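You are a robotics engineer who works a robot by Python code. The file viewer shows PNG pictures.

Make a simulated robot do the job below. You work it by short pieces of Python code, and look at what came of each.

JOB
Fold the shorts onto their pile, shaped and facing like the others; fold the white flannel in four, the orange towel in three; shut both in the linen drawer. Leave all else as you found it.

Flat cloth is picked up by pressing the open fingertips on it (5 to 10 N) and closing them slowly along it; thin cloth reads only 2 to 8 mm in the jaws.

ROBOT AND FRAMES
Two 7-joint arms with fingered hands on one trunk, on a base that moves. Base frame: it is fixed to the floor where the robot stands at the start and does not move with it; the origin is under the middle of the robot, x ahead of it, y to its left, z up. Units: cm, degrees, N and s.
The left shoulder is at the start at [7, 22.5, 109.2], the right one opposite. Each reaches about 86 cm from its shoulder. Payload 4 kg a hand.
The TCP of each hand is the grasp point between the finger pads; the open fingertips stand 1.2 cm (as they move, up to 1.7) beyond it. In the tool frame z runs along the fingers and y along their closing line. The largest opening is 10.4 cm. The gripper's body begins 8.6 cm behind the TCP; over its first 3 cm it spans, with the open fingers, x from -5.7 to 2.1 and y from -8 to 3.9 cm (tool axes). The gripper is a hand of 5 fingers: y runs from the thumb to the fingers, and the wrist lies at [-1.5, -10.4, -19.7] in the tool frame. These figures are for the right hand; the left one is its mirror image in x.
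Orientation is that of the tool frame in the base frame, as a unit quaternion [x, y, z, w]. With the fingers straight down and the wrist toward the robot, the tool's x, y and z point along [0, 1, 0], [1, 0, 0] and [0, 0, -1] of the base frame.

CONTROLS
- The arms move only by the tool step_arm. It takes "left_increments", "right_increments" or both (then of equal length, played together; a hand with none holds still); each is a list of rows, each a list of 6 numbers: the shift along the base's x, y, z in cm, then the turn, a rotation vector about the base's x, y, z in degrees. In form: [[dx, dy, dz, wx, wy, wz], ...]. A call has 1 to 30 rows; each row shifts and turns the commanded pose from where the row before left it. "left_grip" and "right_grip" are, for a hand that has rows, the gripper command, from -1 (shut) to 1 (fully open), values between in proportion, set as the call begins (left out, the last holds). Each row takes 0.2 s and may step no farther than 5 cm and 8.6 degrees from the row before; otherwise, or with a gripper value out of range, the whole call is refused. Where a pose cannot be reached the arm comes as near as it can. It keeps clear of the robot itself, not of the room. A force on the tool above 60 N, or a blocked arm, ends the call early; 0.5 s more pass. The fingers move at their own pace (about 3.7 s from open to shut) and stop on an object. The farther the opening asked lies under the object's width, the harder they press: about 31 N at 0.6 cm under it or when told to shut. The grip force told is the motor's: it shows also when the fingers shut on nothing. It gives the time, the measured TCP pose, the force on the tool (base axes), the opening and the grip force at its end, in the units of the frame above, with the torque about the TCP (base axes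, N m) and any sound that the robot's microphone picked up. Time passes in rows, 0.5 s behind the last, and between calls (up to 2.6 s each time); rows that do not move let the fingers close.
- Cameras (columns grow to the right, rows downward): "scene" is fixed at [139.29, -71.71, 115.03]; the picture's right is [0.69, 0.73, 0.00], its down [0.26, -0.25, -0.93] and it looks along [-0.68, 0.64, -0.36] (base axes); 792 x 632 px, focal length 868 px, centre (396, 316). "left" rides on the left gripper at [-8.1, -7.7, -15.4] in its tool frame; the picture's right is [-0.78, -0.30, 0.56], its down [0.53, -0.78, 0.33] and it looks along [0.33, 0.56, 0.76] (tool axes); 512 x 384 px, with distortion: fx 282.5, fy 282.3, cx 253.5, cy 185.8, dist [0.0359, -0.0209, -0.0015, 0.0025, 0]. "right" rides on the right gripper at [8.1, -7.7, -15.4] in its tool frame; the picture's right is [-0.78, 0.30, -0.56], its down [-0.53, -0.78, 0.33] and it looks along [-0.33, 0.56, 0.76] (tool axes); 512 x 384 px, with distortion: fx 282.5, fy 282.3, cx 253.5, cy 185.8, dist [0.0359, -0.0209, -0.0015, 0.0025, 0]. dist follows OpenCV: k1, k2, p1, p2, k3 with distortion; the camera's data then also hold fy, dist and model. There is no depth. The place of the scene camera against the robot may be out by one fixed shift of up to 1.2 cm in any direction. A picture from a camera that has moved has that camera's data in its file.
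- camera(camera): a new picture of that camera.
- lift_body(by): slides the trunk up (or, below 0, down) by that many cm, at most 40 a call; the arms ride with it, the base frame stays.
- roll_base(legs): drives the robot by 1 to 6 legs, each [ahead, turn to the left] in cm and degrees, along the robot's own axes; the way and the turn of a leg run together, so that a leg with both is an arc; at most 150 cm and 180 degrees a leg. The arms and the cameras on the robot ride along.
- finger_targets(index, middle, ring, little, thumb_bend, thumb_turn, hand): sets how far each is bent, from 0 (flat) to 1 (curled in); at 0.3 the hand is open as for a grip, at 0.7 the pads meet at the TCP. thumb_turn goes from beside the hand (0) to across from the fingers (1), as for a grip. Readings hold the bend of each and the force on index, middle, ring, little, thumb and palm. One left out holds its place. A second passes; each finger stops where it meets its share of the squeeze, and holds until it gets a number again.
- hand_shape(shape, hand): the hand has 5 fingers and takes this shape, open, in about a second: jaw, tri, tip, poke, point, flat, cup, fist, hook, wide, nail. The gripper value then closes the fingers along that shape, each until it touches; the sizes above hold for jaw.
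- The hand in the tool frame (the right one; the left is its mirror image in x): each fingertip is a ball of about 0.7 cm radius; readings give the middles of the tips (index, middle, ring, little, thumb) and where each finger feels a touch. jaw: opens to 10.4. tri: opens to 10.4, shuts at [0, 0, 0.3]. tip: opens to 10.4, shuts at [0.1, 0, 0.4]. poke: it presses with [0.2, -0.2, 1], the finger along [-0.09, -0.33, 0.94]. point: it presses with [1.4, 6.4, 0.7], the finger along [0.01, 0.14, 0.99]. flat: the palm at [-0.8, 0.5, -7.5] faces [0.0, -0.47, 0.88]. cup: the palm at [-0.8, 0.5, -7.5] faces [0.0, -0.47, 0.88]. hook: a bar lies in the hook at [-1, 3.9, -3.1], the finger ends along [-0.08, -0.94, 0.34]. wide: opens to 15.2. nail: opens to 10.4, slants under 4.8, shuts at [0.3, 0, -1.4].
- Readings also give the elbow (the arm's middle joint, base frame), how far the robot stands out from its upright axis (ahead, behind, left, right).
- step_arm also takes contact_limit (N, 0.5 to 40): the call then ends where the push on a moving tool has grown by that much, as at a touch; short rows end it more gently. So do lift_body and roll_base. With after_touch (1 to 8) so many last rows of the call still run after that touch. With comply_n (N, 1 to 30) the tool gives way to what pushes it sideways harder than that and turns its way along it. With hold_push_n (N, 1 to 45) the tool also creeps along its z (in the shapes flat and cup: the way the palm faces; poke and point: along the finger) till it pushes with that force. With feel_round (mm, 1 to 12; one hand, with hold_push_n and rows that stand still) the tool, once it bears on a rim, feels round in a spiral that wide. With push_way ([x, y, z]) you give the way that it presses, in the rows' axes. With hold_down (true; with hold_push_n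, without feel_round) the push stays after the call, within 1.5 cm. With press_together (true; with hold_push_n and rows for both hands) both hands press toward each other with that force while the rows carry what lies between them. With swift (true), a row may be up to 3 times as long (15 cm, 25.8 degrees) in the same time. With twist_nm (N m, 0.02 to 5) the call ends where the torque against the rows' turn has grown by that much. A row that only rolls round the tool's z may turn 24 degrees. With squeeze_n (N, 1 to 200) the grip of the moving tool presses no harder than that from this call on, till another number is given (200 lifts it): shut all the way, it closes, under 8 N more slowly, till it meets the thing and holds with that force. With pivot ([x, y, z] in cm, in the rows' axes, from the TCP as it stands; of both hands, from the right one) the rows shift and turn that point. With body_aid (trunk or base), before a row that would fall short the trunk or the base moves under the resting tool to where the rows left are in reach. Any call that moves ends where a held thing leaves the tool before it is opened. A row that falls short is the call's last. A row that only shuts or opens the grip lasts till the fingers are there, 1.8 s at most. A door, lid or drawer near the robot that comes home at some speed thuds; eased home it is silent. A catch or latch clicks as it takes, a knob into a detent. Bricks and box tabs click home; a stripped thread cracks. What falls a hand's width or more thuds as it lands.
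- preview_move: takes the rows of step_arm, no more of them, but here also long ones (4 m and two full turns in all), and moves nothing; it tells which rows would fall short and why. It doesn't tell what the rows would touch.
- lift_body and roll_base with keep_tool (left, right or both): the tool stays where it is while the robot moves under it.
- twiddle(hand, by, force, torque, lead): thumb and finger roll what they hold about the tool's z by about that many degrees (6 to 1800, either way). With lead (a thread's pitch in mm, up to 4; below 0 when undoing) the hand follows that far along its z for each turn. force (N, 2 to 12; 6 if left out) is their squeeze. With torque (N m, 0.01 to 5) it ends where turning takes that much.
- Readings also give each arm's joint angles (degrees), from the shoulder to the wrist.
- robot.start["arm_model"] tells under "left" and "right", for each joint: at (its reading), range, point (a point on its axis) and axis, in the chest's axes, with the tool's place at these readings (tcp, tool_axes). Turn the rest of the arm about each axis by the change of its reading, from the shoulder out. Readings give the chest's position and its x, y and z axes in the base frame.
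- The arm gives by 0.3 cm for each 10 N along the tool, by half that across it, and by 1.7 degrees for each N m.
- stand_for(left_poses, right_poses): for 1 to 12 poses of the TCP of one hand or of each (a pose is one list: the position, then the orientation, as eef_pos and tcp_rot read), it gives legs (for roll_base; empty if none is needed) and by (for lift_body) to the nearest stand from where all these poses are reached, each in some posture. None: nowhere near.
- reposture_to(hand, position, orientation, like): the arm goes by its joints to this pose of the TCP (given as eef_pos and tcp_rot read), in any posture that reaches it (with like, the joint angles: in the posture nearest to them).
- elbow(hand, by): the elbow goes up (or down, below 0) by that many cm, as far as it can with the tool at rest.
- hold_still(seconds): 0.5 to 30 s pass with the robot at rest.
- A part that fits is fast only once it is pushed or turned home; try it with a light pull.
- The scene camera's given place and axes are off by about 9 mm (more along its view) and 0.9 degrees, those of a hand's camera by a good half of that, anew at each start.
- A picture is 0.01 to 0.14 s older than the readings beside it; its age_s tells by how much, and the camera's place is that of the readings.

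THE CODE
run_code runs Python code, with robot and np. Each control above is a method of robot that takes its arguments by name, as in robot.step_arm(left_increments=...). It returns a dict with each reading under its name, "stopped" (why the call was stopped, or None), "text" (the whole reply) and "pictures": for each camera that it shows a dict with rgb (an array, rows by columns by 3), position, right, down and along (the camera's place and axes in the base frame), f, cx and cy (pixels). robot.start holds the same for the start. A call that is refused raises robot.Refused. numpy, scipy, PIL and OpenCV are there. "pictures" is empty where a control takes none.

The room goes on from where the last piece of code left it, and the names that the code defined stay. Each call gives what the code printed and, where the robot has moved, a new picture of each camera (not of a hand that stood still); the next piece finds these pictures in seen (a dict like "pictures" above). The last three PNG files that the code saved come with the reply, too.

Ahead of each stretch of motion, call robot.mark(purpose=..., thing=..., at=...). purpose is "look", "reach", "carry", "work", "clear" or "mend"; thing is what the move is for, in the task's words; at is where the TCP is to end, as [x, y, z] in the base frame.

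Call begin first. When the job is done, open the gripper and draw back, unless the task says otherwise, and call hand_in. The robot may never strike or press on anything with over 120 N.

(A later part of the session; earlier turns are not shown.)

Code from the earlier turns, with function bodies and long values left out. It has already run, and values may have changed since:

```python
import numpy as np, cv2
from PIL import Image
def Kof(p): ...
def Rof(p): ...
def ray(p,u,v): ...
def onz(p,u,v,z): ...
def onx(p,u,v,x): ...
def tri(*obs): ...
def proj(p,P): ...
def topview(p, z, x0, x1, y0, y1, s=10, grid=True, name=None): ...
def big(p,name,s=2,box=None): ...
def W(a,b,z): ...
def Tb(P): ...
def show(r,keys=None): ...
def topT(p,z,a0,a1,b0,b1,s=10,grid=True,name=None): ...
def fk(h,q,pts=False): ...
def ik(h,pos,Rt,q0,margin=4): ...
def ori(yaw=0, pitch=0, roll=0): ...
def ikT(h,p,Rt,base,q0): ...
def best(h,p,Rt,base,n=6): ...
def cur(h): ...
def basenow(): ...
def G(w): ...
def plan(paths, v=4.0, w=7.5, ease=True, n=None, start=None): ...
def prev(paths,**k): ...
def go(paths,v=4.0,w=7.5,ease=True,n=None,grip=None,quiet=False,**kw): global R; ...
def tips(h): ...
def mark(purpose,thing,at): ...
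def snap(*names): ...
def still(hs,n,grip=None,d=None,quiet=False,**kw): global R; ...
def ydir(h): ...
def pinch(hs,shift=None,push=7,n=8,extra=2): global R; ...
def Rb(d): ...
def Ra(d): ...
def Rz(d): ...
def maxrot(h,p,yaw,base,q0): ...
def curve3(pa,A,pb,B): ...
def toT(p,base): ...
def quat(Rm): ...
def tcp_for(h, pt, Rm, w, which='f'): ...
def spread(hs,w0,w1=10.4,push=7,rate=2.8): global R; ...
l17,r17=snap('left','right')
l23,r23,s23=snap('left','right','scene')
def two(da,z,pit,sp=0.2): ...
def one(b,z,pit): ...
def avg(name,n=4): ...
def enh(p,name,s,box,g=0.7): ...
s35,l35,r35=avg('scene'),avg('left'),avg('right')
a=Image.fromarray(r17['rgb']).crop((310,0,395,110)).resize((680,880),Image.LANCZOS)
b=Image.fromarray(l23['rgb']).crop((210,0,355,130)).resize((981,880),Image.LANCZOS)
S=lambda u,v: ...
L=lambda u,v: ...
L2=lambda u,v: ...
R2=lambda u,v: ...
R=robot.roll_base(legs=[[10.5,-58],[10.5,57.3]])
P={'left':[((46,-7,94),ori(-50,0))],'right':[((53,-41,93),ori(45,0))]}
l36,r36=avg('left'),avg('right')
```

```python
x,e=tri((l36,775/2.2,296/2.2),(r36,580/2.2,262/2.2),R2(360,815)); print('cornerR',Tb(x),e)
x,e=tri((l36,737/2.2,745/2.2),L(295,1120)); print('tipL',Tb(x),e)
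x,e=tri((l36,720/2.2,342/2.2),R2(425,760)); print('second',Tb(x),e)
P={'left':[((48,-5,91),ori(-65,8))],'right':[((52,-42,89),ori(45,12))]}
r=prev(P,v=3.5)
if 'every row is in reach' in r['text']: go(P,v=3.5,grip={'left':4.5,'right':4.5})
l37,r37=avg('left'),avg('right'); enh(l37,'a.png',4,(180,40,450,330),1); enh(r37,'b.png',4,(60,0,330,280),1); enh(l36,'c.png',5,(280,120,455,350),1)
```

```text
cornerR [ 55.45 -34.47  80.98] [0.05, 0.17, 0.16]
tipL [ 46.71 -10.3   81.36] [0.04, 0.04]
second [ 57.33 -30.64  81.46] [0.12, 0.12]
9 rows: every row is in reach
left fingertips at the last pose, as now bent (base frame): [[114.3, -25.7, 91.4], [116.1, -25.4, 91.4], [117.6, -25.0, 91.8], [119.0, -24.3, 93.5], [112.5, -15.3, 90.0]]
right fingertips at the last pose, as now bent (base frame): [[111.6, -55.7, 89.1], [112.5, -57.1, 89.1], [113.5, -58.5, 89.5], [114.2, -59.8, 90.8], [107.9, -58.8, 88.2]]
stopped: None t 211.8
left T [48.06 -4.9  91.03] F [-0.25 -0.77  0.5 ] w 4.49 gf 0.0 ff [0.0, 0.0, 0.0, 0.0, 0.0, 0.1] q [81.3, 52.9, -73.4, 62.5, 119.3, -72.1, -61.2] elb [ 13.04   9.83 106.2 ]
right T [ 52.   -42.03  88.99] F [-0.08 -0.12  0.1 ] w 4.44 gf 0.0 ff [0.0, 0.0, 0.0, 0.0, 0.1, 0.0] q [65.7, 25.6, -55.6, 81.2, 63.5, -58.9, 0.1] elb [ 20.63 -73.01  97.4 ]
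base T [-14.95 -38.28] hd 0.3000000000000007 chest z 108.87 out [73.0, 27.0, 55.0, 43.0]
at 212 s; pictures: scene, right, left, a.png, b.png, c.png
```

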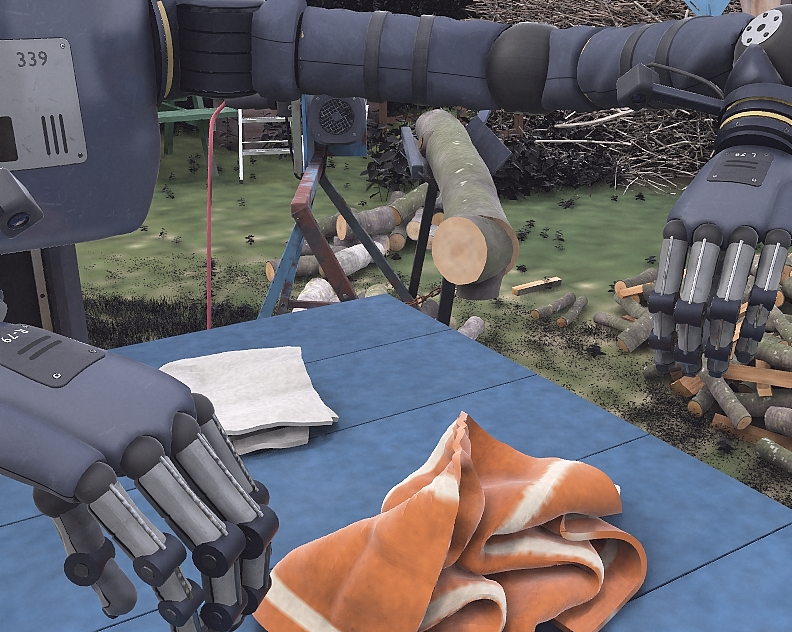

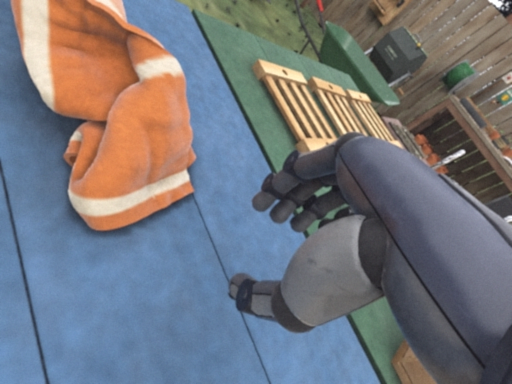

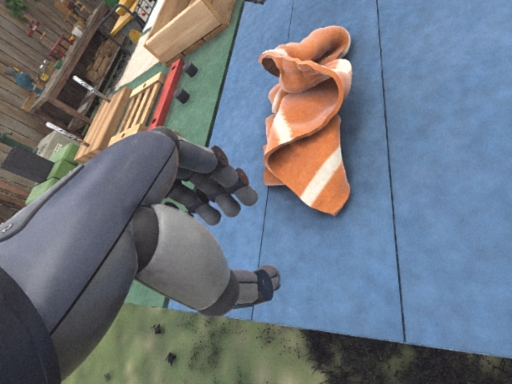

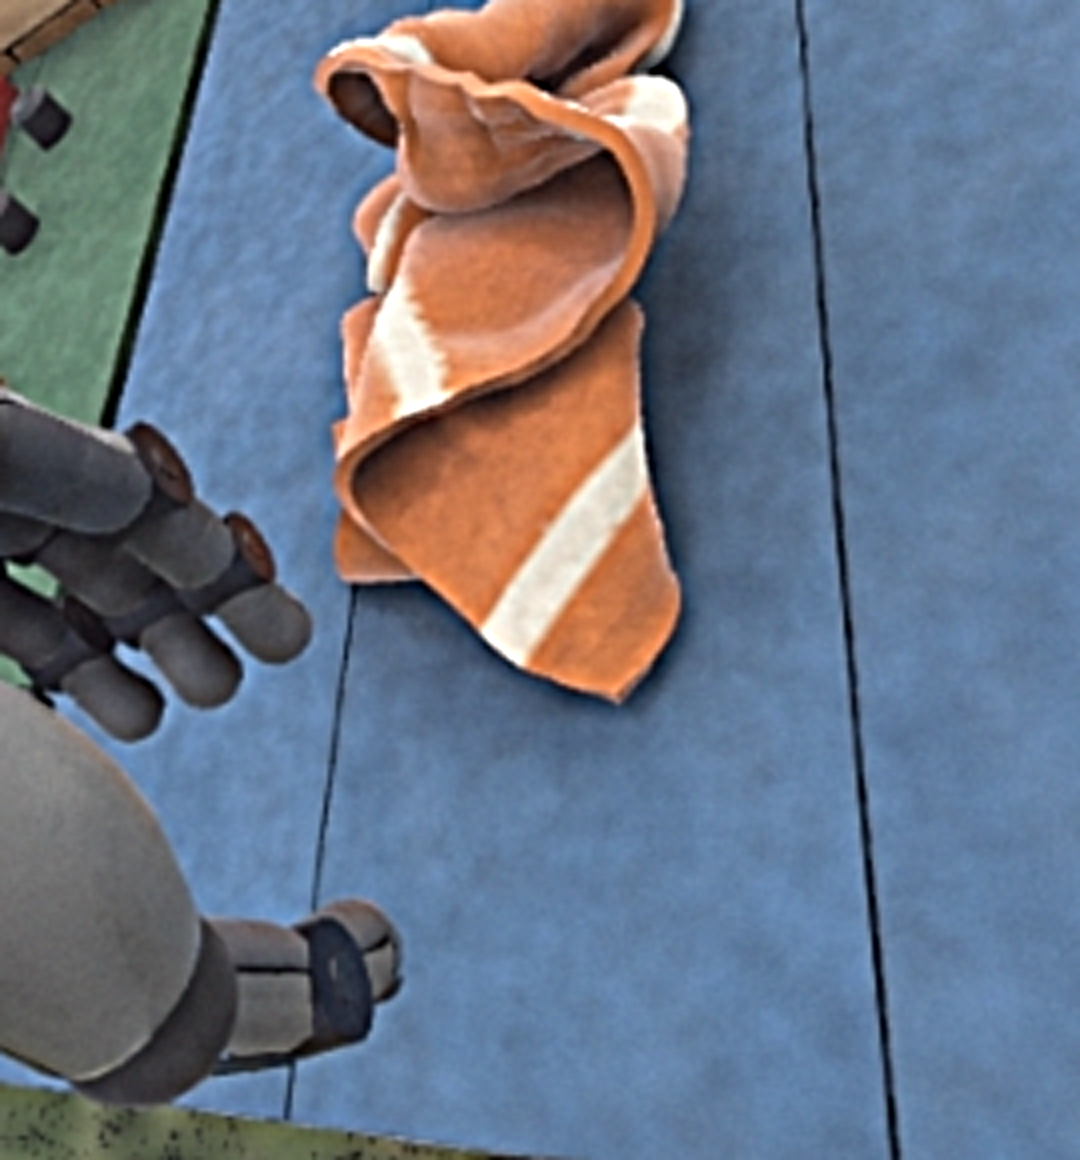

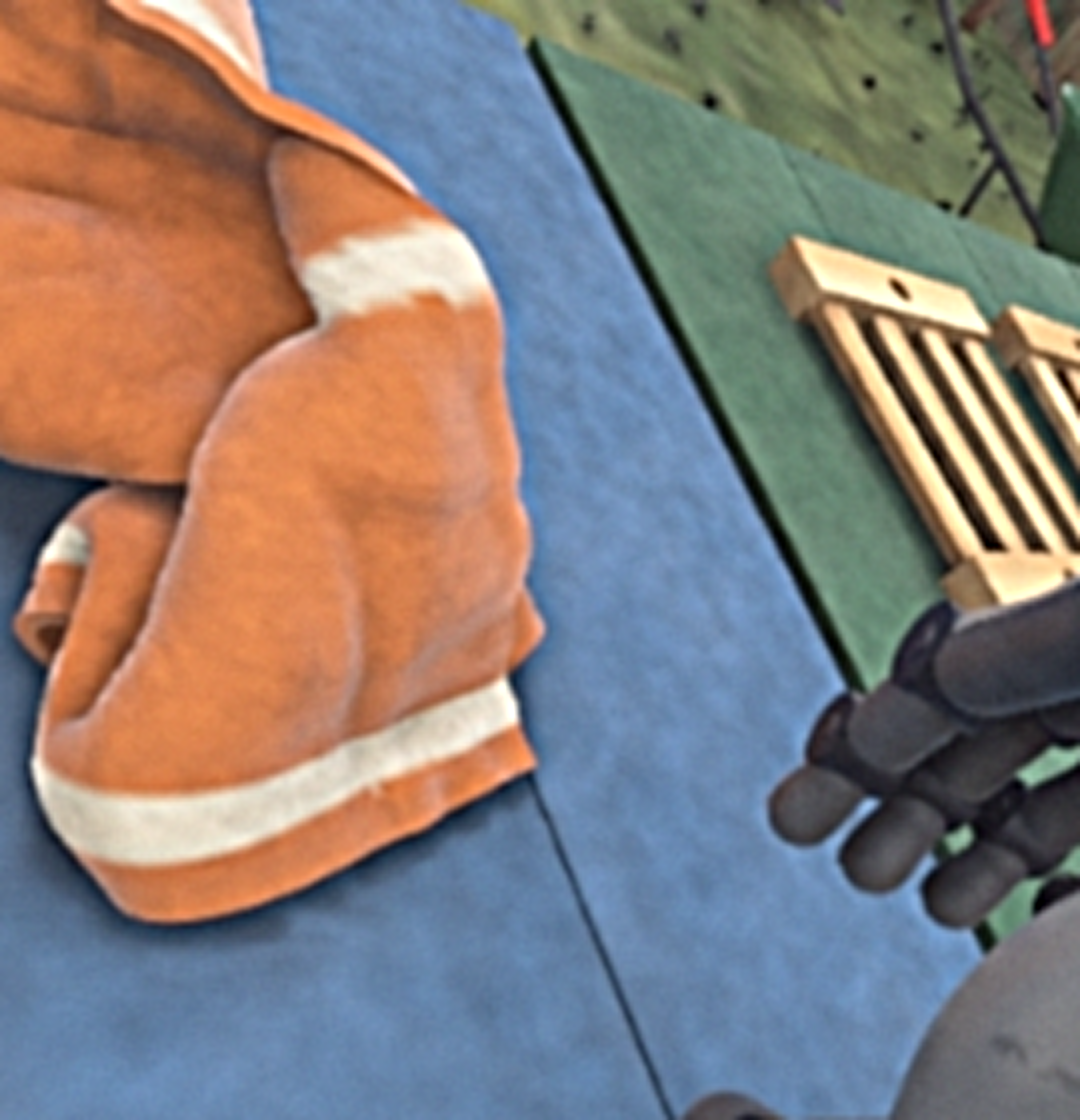

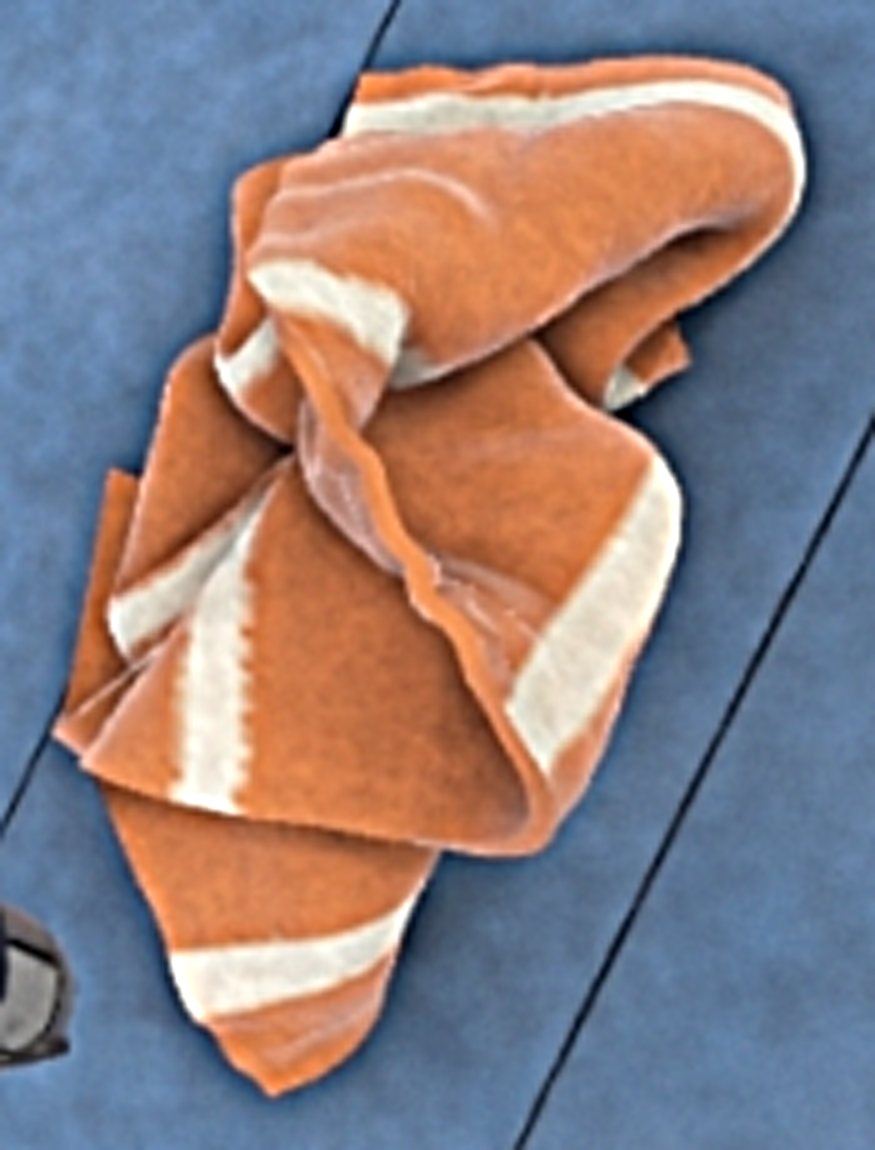

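```python
RR=lambda u,v:(r37,60+u/4,v/4); LL=lambda u,v:(l37,180+u/4,40+v/4); L6=lambda u,v:(l36,280+u/5,120+v/5)
print('end edge',[Tb(onz(*RR(*uv),80.7))[:2] for uv in [(535,768),(440,825),(360,850),(260,908),(170,922)]])
print('cornerR',Tb(tri(RR(535,768),L6(360,75))[0]),'st1 long edge',Tb(tri(RR(512,703),L6(348,118))[0]),'second',Tb(tri(RR(543,632),L6(243,175))[0]))
for n,obs in [('tip',(LL(620,703),L6(275,1095))),('st5',(LL(503,648),L6(188,985))),('st5 inner',(LL(483,630),L6(172,955))),('lower loop',(LL(343,582),L6(55,735))),('roll',(LL(680,600),L6(385,1000)))]:
    x,e=tri(*obs); print(n,Tb(x),e)
base=basenow()
for yaw,pit in [(-75,42),(-85,42),(-95,40),(-100,30)]:
    q,e=ikT('left',(48.5,-13,82.8),ori(yaw,pit),base,R['left_joint angles']); p,Rm,P_=fk('left',q,True); print(yaw,pit,q.round(),round(e,2),toT(P_[3],base),toT(P_[5],base))
print(ikT('right',(51.3,-34.2,81.5),ori(16),base,R['right_joint angles']))
```

```text
end edge [array([ 55.42, -34.45]), array([ 52.33, -35.49]), array([ 50.31, -35.73]), array([ 47.94, -36.53]), array([ 46.31, -36.43])]
cornerR [ 55.53 -34.43  80.63] st1 long edge [ 55.01 -32.98  81.49] second [ 57.15 -30.76  81.15]
tip [ 46.73 -10.14  81.09] [0.02, 0.02]
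st5 [ 49.28 -11.49  82.23] [0.02, 0.02]
st5 inner [ 49.81 -11.96  82.45] [0.07, 0.07]
lower loop [ 55.07 -14.81  81.64] [0.04, 0.04]
roll [ 45.61 -13.21  80.01] [0.0, 0.0]
-75 42 [ 57.  41. -54.  47. 144. -75. -95.] 0.0 [13.98  5.32 95.61] [44.52  7.64 90.46]
-85 42 [  66.   30.  -56.   21.  140.  -95. -103.] 0.0 [19.13 -0.23 97.8 ] [48.16  8.01 90.47]
-95 40 [  72.   23.  -64.    7.  140. -106. -110.] 1.93 [ 21.68  -3.93 100.15] [49.62  6.89 91.95]
-100 30 [  76.   21.  -67.    7.  132. -106. -111.] 1.77 [ 22.51  -4.96 101.86] [51.22  4.87 95.28]
(array([ 65.56,   7.14, -63.75,  70.51,  35.61, -72.54,  40.15]), 0.0007236280667387193)
at 212 s; pictures: none, as the robot has not moved
```

```python
oL=ori(-78,42); oR=ori(14,1)
pE=tcp_for('left',(48.45,-12.3,80.13),oL,3.2,'t'); f=np.array([np.cos(np.radians(-78)),np.sin(np.radians(-78)),0]); print(pE)
pR=np.array([51.4,-33.9,81.9])
mark('reach','orange towel',pE)
P={'left':[(pE-f*6+[0,0,2],oL),(pE-f*3.6,oL),(pE,oL)],'right':[((51.6,-36.5,87),ori(20,3)),(pR+[0,-0.6,2],oR),(pR,oR)]}
r=prev(P,v=1.5,w=6)
if 'every row is in reach' in r['text']:
    go(P,v=1.5,w=6,grip={'left':3.2,'right':4.0}); print(tips('left'))
    still(['right'],4,hold_push_n=7)
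l38,r38,s38=avg('left'),avg('right'),avg('scene'); enh(l38,'a.png',4.5,(150,130,370,330),.8); enh(r38,'b.png',4.5,(120,120,340,340),.9)
```

```text
[ 48.78 -13.85  82.66]
13 rows: every row is in reach
left fingertips at the last pose, as now bent (base frame): [[112.0, -31.8, 84.3], [113.7, -31.8, 84.3], [115.3, -31.6, 84.7], [116.8, -30.9, 85.7], [112.6, -27.3, 80.4]]
right fingertips at the last pose, as now bent (base frame): [[113.9, -48.7, 81.6], [113.9, -50.4, 81.6], [114.1, -52.1, 82.0], [114.3, -53.6, 83.2], [108.0, -49.5, 81.6]]
stopped: None t 214.9
left T [ 48.74 -13.95  82.71] F [0.45 1.73 0.9 ] w 3.19 gf 0.0 ff [0.0, 0.0, 0.1, 0.0, 0.6, 0.0] q [57.6, 37.4, -50.7, 41.6, 140.5, -80.0, -96.0] elb [15.41  3.48 95.3 ]
right T [ 51.38 -33.92  81.89] F [-0.25 -0.77  1.6 ] w 3.94 gf 0.0 ff [0.1, 0.0, 0.1, 0.0, 0.0, 0.0] q [66.7, 7.2, -65.6, 71.1, 35.1, -72.6, 43.8] elb [ 22.92 -62.6   96.5 ]
base T [-14.95 -38.28] hd 0.3000000000000007 chest z 108.81 out [73.0, 27.0, 50.0, 33.0]
[[ 48.51 -15.99  83.98]
 [ 50.21 -15.66  83.97]
 [ 51.71 -15.14  84.25]
 [ 53.01 -14.17  85.32]
 [ 48.37 -12.48  80.95]]
stopped: None t 215.9
left T [ 48.69 -13.87  82.78] F [1.04 1.86 1.8 ] w 3.08 gf 0.0 ff [0.1, 0.0, 0.0, 0.0, 1.4, 0.0] q [57.6, 37.5, -50.7, 41.5, 140.5, -80.2, -96.1] elb [15.39  3.58 95.4 ]
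right T [ 51.38 -33.91  81.64] F [-0.38 -1.1   5.6 ] w 4.03 gf 0.1 ff [0.1, 0.0, 0.0, 0.1, 0.0, 0.0] q [66.5, 7.1, -65.7, 70.8, 35.0, -72.2, 43.8] elb [ 22.9  -62.51  96.4 ]
base T [-14.95 -38.28] hd 0.3000000000000007 chest z 108.82 out [73.0, 27.0, 50.0, 32.0]
at 216 s; pictures: scene, right, left, a.png, b.png
```

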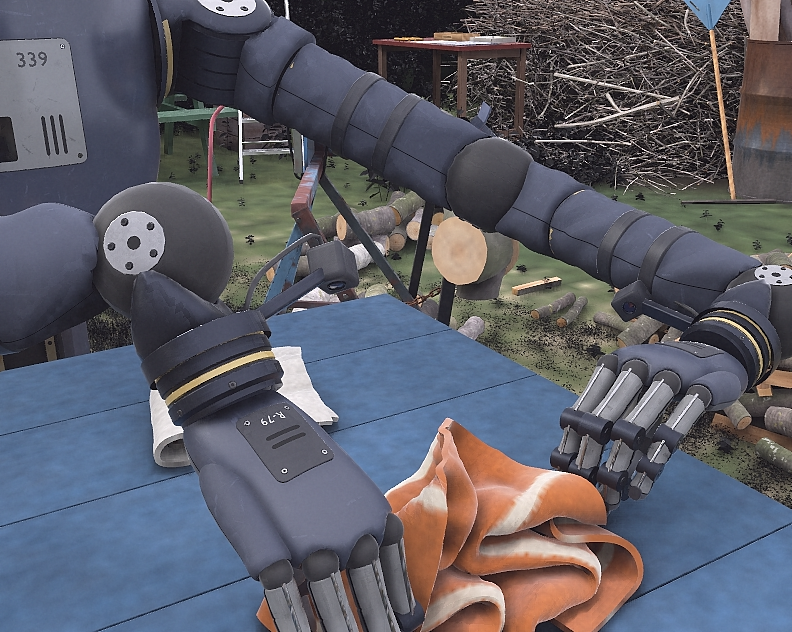

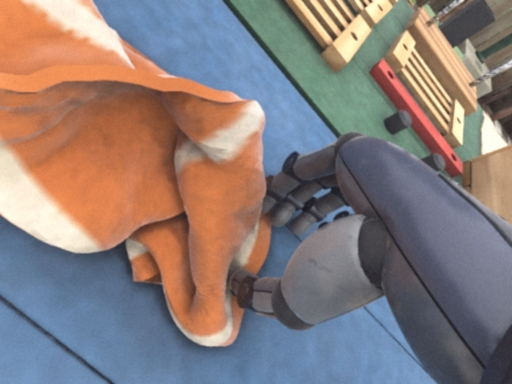

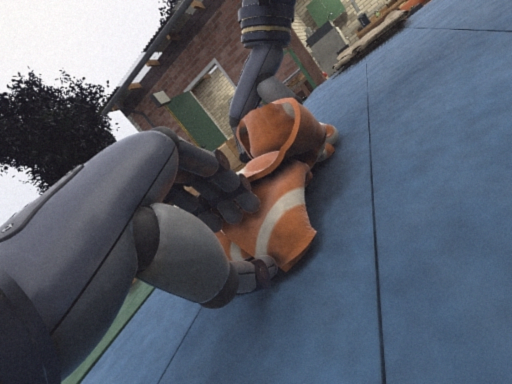

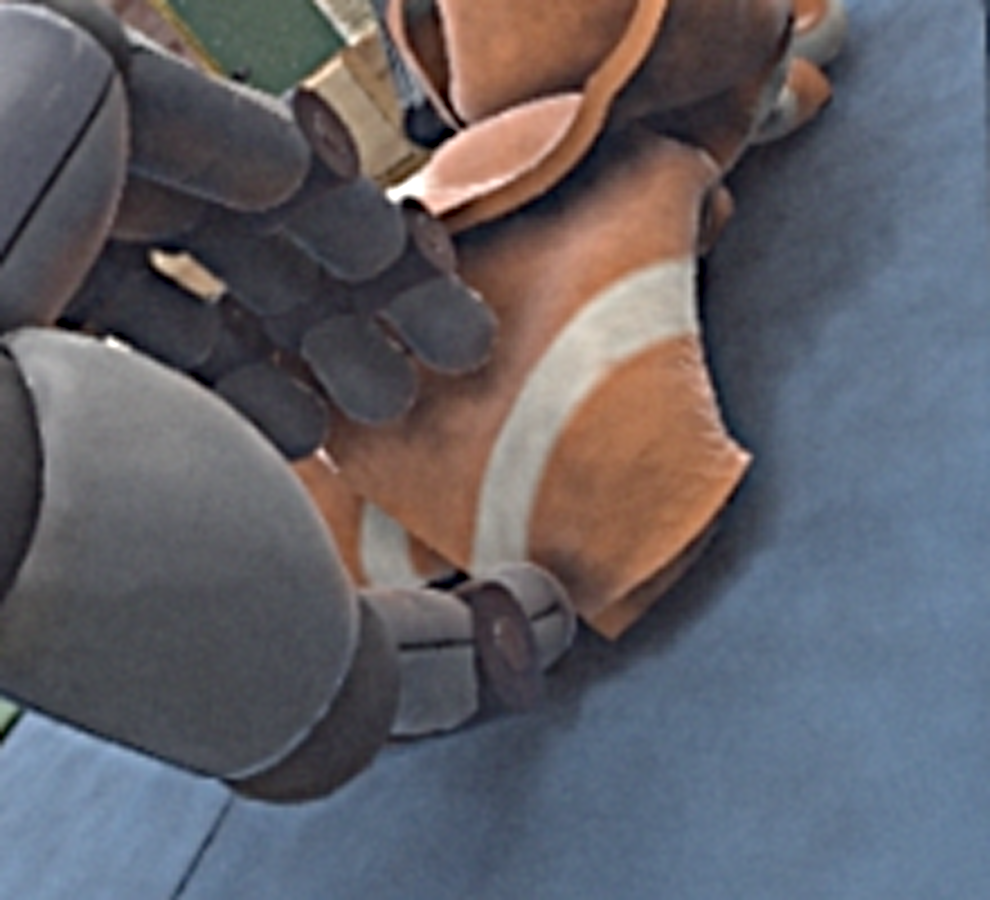

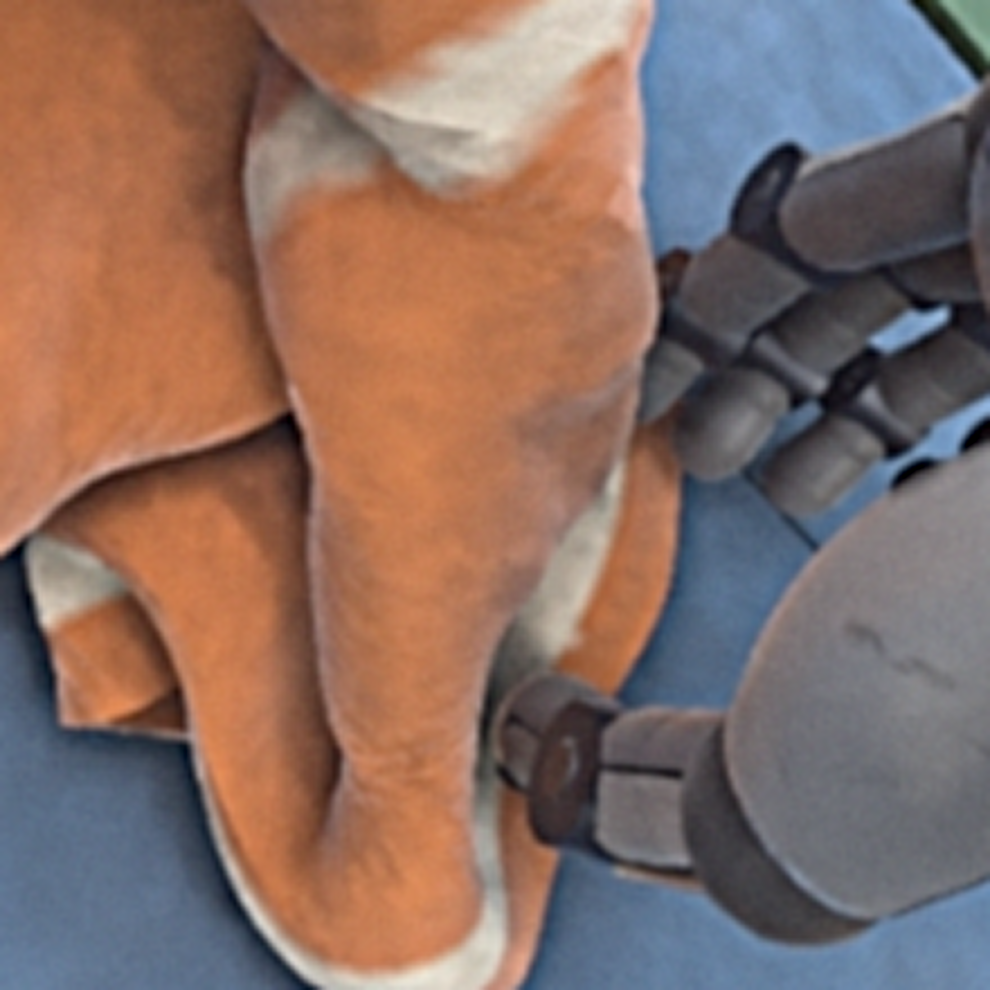

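```python
mark('work','orange towel',pE)
pinch(['right'],0,push=7,n=8,extra=0)
still(['left'],6,grip={'left':0},d={'left':f*0.3+[0,0,-0.5]})
l39,r39=avg('left'),avg('right'); enh(l39,'a.png',4.5,(150,130,370,330),.8); enh(r39,'b.png',4.5,(120,120,340,340),.9)
```

```text
stopped: None t 219.6
left T [ 48.67 -13.85  82.77] F [0.86 1.72 1.8 ] w 3.17 gf 0.0 ff [0.0, 0.1, 0.0, 0.0, 1.2, 0.0] q [57.6, 37.5, -50.7, 41.5, 140.5, -80.1, -96.0] elb [15.39  3.58 95.4 ]
right T [ 51.39 -33.84  81.64] F [ 0.35 -1.15  6.6 ] w 0.0 gf 31.1 ff [0.0, 0.0, 0.0, 0.0, 0.0, 0.0] q [66.3, 7.1, -65.6, 70.9, 34.7, -72.1, 43.9] elb [ 22.8  -62.53  96.3 ]
base T [-14.95 -38.28] hd 0.3000000000000007 chest z 108.81 out [71.0, 27.0, 50.0, 32.0]
stopped: None t 223.1
left T [ 48.77 -14.2   82.25] F [0.86 1.72 0.9 ] w 0.0 gf 31.1 ff [0.0, 0.1, 0.0, 0.1, 0.0, 0.0] q [57.4, 36.8, -50.6, 40.8, 140.3, -80.1, -96.6] elb [15.57  3.21 95.1 ]
right T [ 51.39 -33.84  81.65] F [-0.3  -1.49  6.9 ] w 0.0 gf 31.2 ff [0.1, 0.0, 0.0, 0.0, 0.1, 0.1] q [66.4, 7.1, -65.6, 70.9, 34.7, -72.2, 43.9] elb [ 22.8  -62.53  96.4 ]
base T [-14.95 -38.28] hd 0.3000000000000007 chest z 108.81 out [71.0, 27.0, 50.0, 32.0]
at 223 s; pictures: scene, right, left, a.png, b.png
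```

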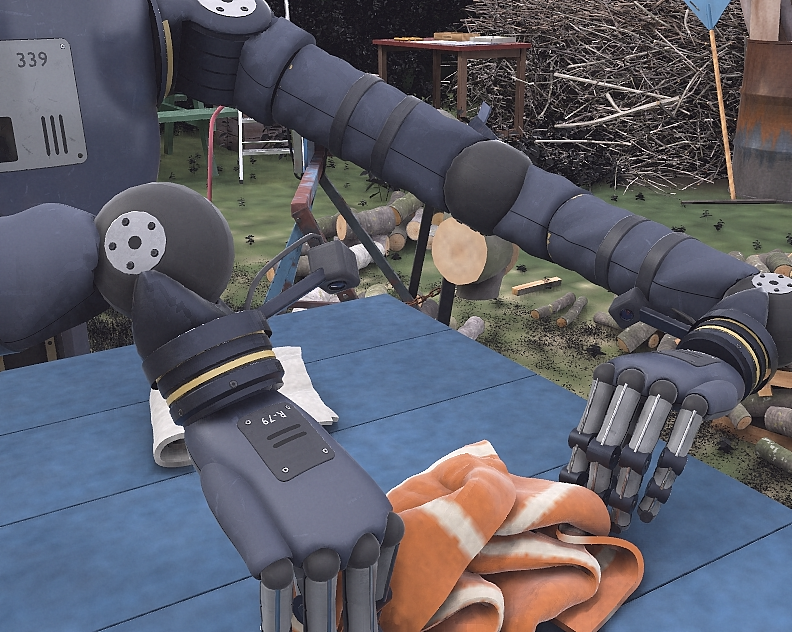

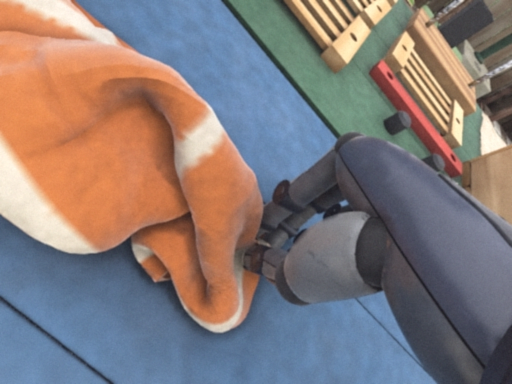

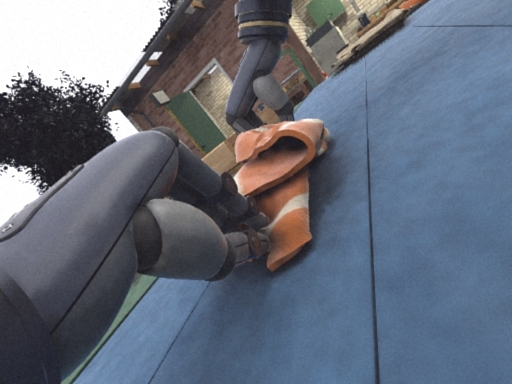

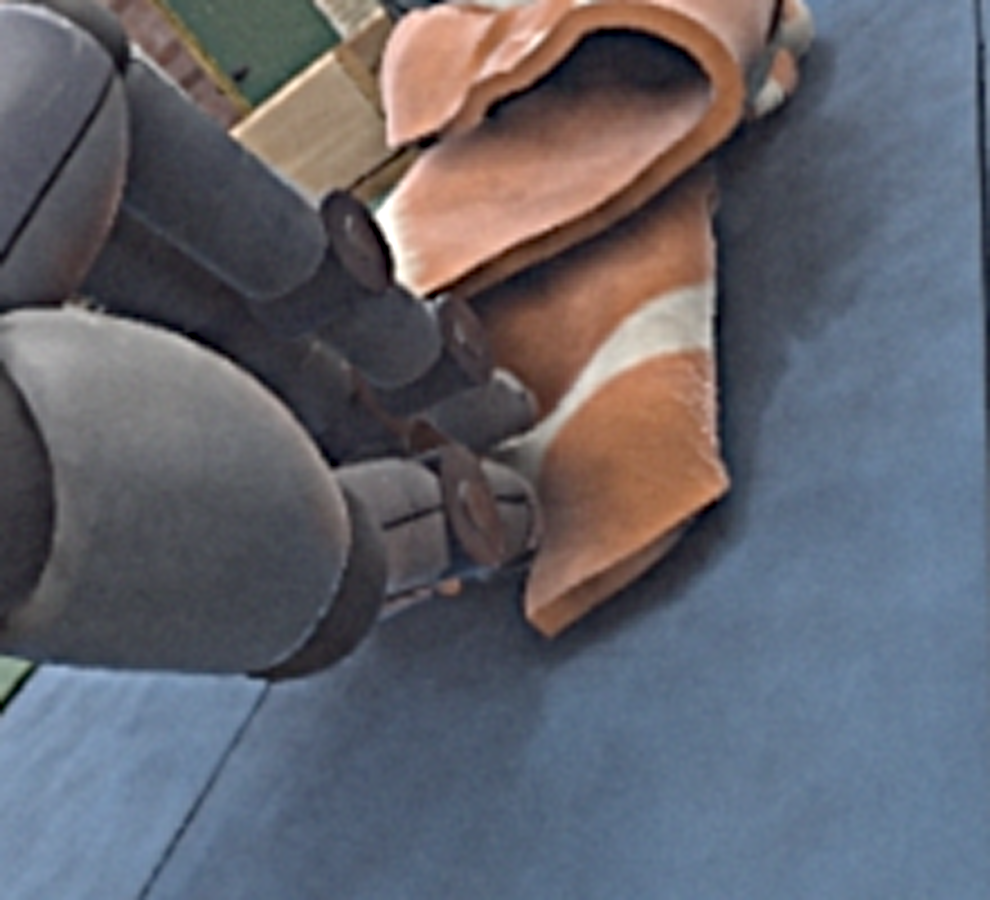

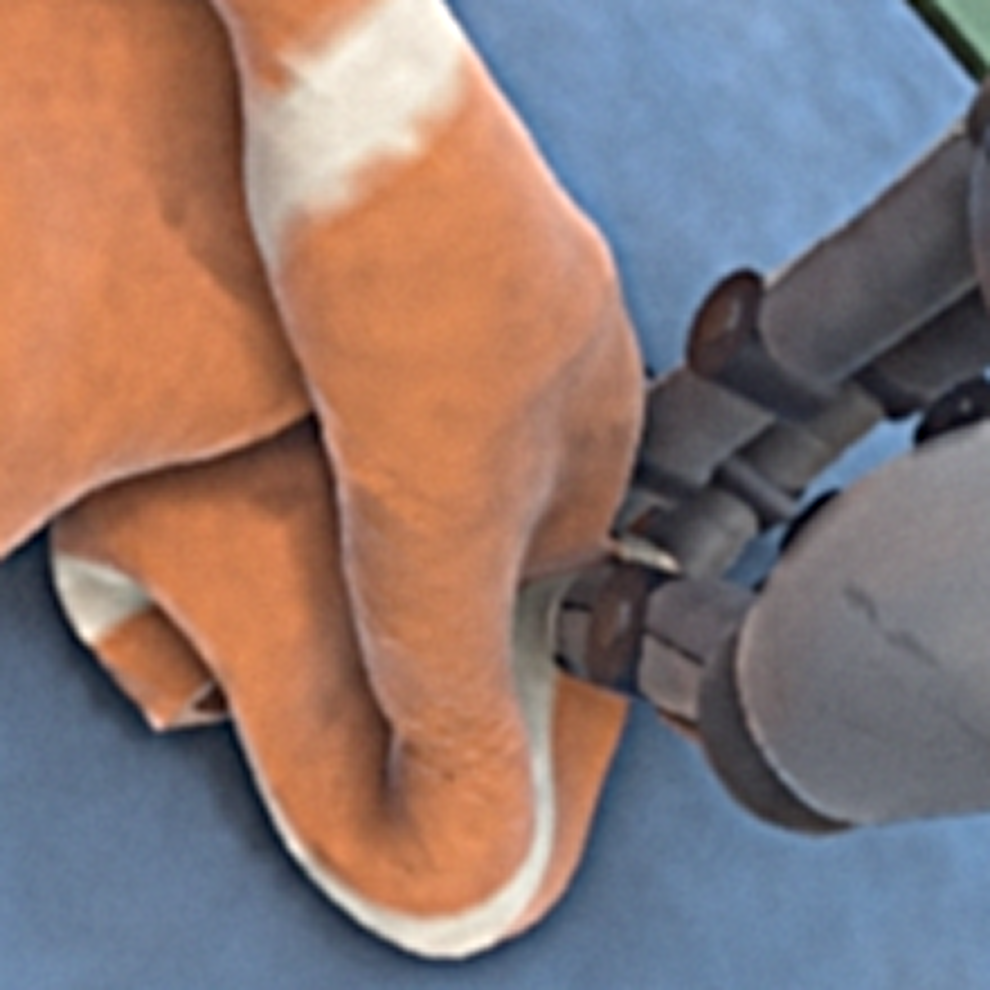

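```python
mark('work','orange towel',(46,-9,100))
P={'left':[((48.5,-12.5,86),ori(-78,40)),((46,-9,100),ori(-75,28))],'right':[((51,-36,87),None),((46,-45,100),ori(14,5))]}
r=prev(P,v=2.5)
if 'every row is in reach' in r['text']: go(P,v=2.5)
```

```text
11 rows: every row is in reach
left fingertips at the last pose, as now bent (base frame): [[110.4, -24.9, 99.9], [112.0, -24.0, 99.7], [113.6, -23.8, 99.8], [115.1, -23.4, 101.1], [110.9, -23.5, 99.2]]
right fingertips at the last pose, as now bent (base frame): [[103.9, -58.5, 99.2], [104.1, -60.4, 99.2], [103.5, -62.0, 99.7], [103.6, -63.5, 100.9], [102.4, -59.5, 99.3]]
stopped: None t 225.7
left T [46.05 -9.   99.97] F [ 0.55 -0.19 -0.2 ] w 0.0 gf 31.1 ff [0.0, 0.0, 0.0, 0.0, 0.0, 0.1] q [75.5, 52.7, -55.6, 63.4, 131.3, -79.6, -66.8] elb [ 12.71   9.96 104.7 ]
right T [ 45.96 -45.08  99.68] F [-0.72  1.48 -0.2 ] w 0.0 gf 30.5 ff [0.1, 0.1, 0.0, 0.0, 0.0, 0.0] q [75.9, 25.3, -53.3, 98.5, 48.0, -93.0, 42.5] elb [ 22.26 -72.97 102.6 ]
base T [-14.95 -38.28] hd 0.3000000000000007 chest z 108.93 out [67.0, 27.0, 55.0, 43.0]
at 226 s; pictures: scene, right, left
```

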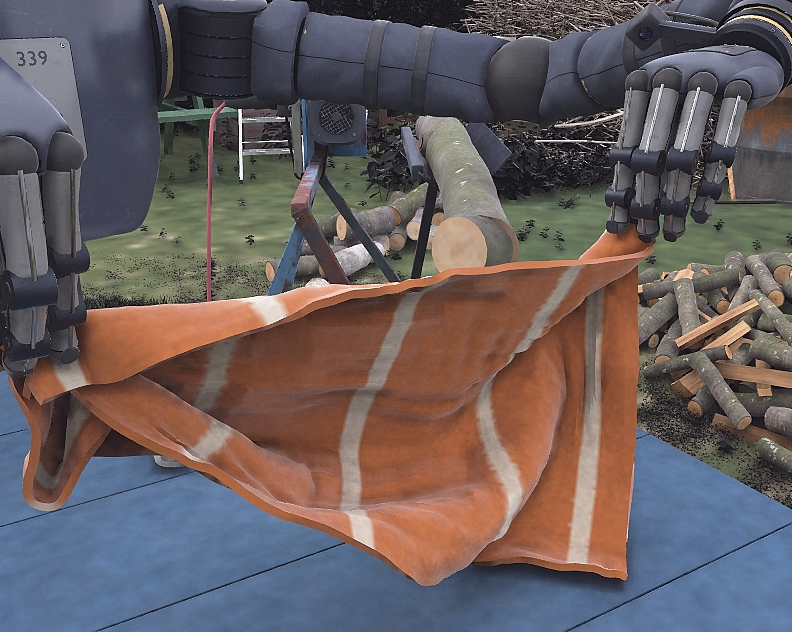

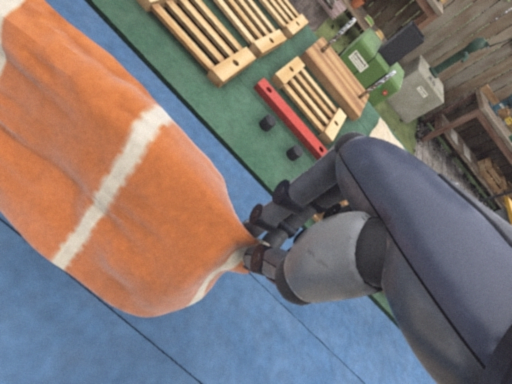

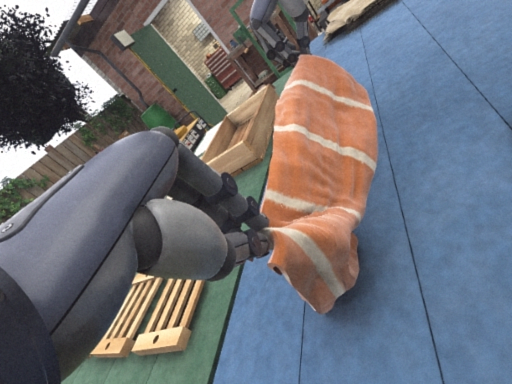

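```python
mark('carry','orange towel',(36,-19,115))
P={'left':[((44,-12,108),ori(-78,28)),((36,-19,115),ori(-85,28))],'right':[((44,-50,108),ori(14,5)),((36,-58,115),ori(14,8))]}
r=prev(P,v=3)
if 'every row is in reach' in r['text']: go(P,v=3)
```

```text
10 rows: every row is in reach
left fingertips at the last pose, as now bent (base frame): [[98.3, -32.4, 114.9], [100.1, -31.9, 114.6], [101.7, -32.0, 114.9], [103.3, -31.8, 116.2], [99.0, -31.1, 114.3]]
right fingertips at the last pose, as now bent (base frame): [[91.6, -69.1, 114.6], [91.7, -71.0, 114.6], [91.1, -72.6, 115.0], [91.1, -74.1, 116.2], [90.0, -70.0, 114.6]]
stopped: None t 228.6
left T [ 35.99 -18.98 115.01] F [-0.14  0.17 -1.1 ] w 0.0 gf 30.8 ff [0.1, 0.1, 0.0, 0.0, 0.1, 0.0] q [89.3, 53.6, -54.0, 84.8, 135.1, -79.9, -43.2] elb [ 12.64  10.25 109.8 ]
right T [ 35.95 -58.01 114.97] F [-0.84 -0.38 -0.1 ] w 0.0 gf 30.6 ff [0.1, 0.1, 0.0, 0.0, 0.0, 0.1] q [94.6, 48.4, -47.0, 110.9, 75.9, -101.0, 41.4] elb [ 15.31 -84.05 112.1 ]
base T [-14.95 -38.28] hd 0.3000000000000007 chest z 108.88 out [57.0, 27.0, 56.0, 54.0]
at 229 s; pictures: scene, right, left
```

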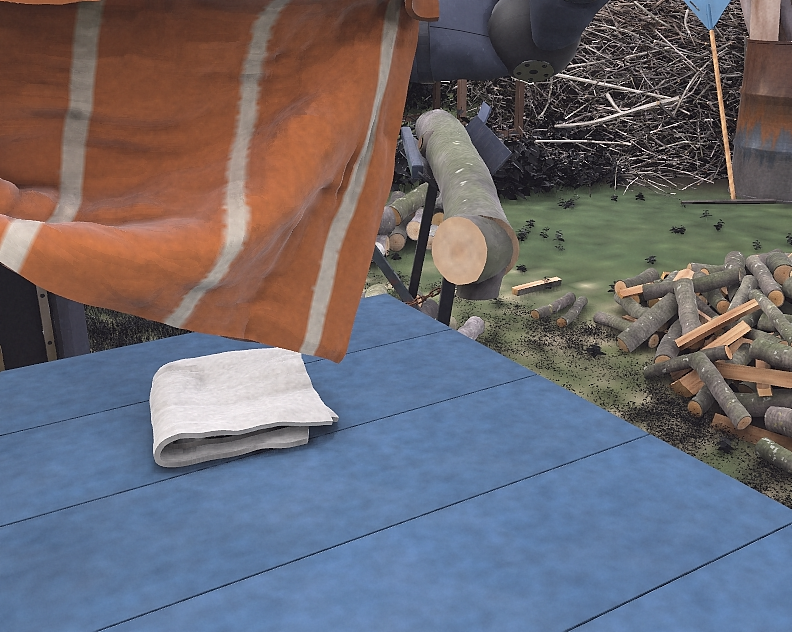

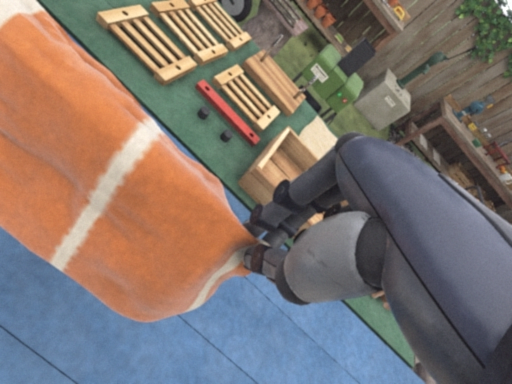

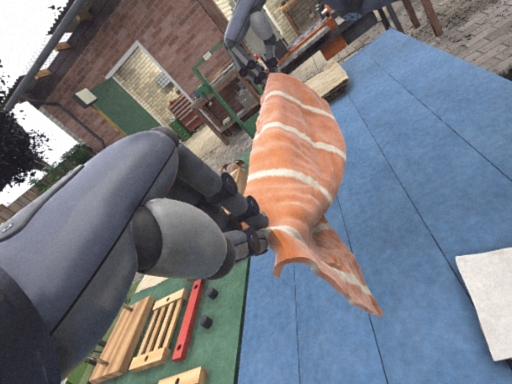

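```python
l40,s40=seen['left'],seen['scene']
x,e=tri((s40,341,362),(l40,381,316)); print('bottom-left',Tb(x),e,np.linalg.norm(Tb(x)-cur('left')[0]))
mark('carry','orange towel',(15,-44,115))
R=robot.roll_base(legs=[[0,50],[-33,0],[0,-50.3]]); show(R)
```

```text
bottom-left [ 36.59 -25.5   91.09] [0.05, 0.05] 24.798837822073086
stopped: None t 235.5
left T [ 15.05 -45.71 115.  ] F [-0.44 -0.81 -0.3 ] w 0.0 gf 31.2 ff [0.1, 0.1, 0.0, 0.0, 0.1, 0.0] q [89.0, 53.7, -53.6, 85.1, 135.1, -79.9, -43.0] elb [ -7.56 -15.92 109.7 ]
right T [ 14.25 -84.73 115.  ] F [-0.07 -0.63 -0.5 ] w 0.0 gf 30.7 ff [0.1, 0.1, 0.0, 0.0, 0.1, 0.1] q [94.4, 48.4, -46.9, 111.0, 75.7, -100.8, 41.5] elb [  -7.12 -110.29  112.  ]
base T [-36.29 -63.73] hd -1.0 chest z 108.88 out [57.0, 27.0, 56.0, 54.0]
at 236 s; pictures: scene, right, left
```

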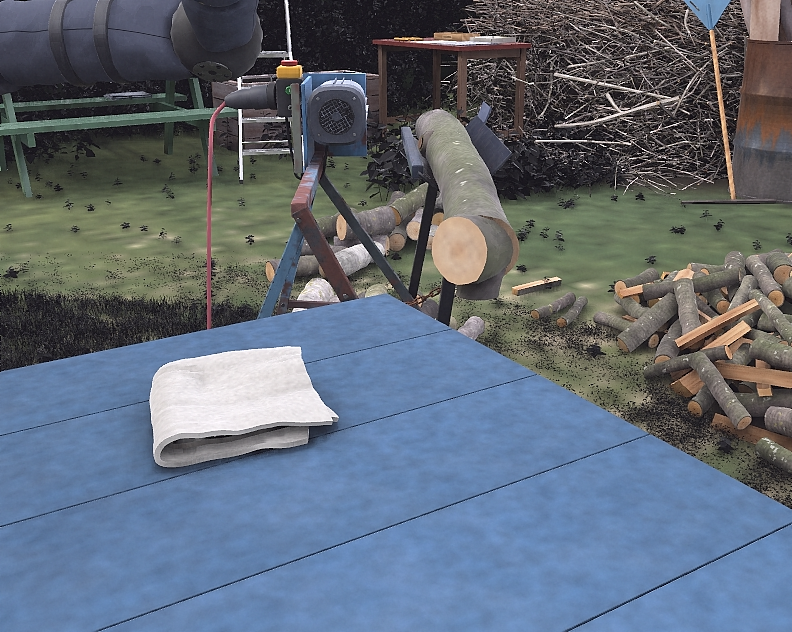

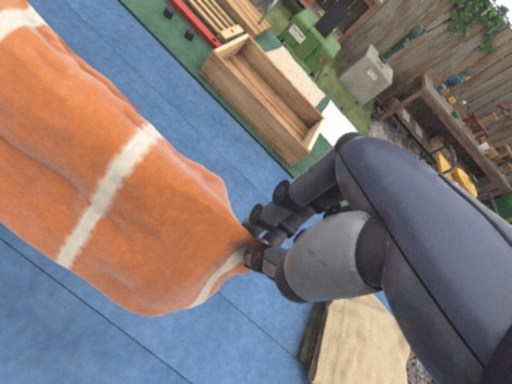

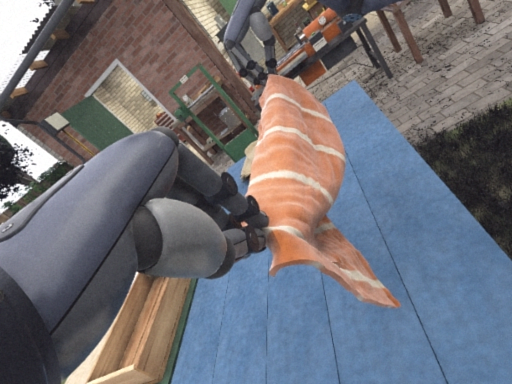

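```python
mark('work','orange towel',(29.5,-46,83.5))
P={'left':[((3,-46,108),ori(-85,28)),((0,-46,102.5),ori(-85,28)),((9,-46,99.5),ori(-85,28)),((21,-46,91),ori(-86,28)),((29.5,-46,83.5),ori(-88,28))],
   'right':[((7,-85,108),ori(40,8)),((5,-85,102.5),ori(45,8)),((11,-85,99.5),ori(40,8)),((21,-85,91.5),ori(25,8)),((28,-85,85),ori(14,8))]}
r=prev(P,v=3)
if 'every row is in reach' in r['text']: go(P,v=3)
l41,r41=snap('left','right'); topT(l41,80.8,-4,40,-95,-38,15,name='a.png'); topT(r41,80.8,-4,40,-95,-38,15,name='b.png')
```

```text
21 rows: every row is in reach
left fingertips at the last pose, as now bent (base frame): [[86.2, -57.7, 83.3], [88.2, -56.7, 83.1], [89.8, -57.2, 83.3], [91.3, -57.2, 84.6], [87.1, -56.6, 83.0]]
right fingertips at the last pose, as now bent (base frame): [[78.1, -93.9, 84.6], [78.2, -95.8, 84.5], [77.6, -97.4, 85.0], [77.7, -98.9, 86.2], [76.7, -94.8, 84.6]]
stopped: None t 240.8
left T [ 29.55 -46.1   83.5 ] F [0.36 0.69 0.6 ] w 0.0 gf 31.2 ff [0.0, 0.1, 0.1, 0.0, 0.1, 0.0] q [69.7, 29.3, -62.8, 36.1, 131.4, -82.3, -91.5] elb [ -0.48 -27.09  99.4 ]
right T [ 28.01 -85.06  84.98] F [ 0.2  -0.47  0.5 ] w 0.0 gf 30.7 ff [0.1, 0.0, 0.1, 0.0, 0.0, 0.1] q [56.7, 43.7, -52.8, 96.3, 46.7, -64.0, 29.3] elb [  -8.39 -108.21   96.2 ]
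base T [-36.29 -63.73] hd -1.0 chest z 108.86 out [72.0, 27.0, 44.0, 52.0]
at 241 s; pictures: scene, right, left, a.png, b.png
```

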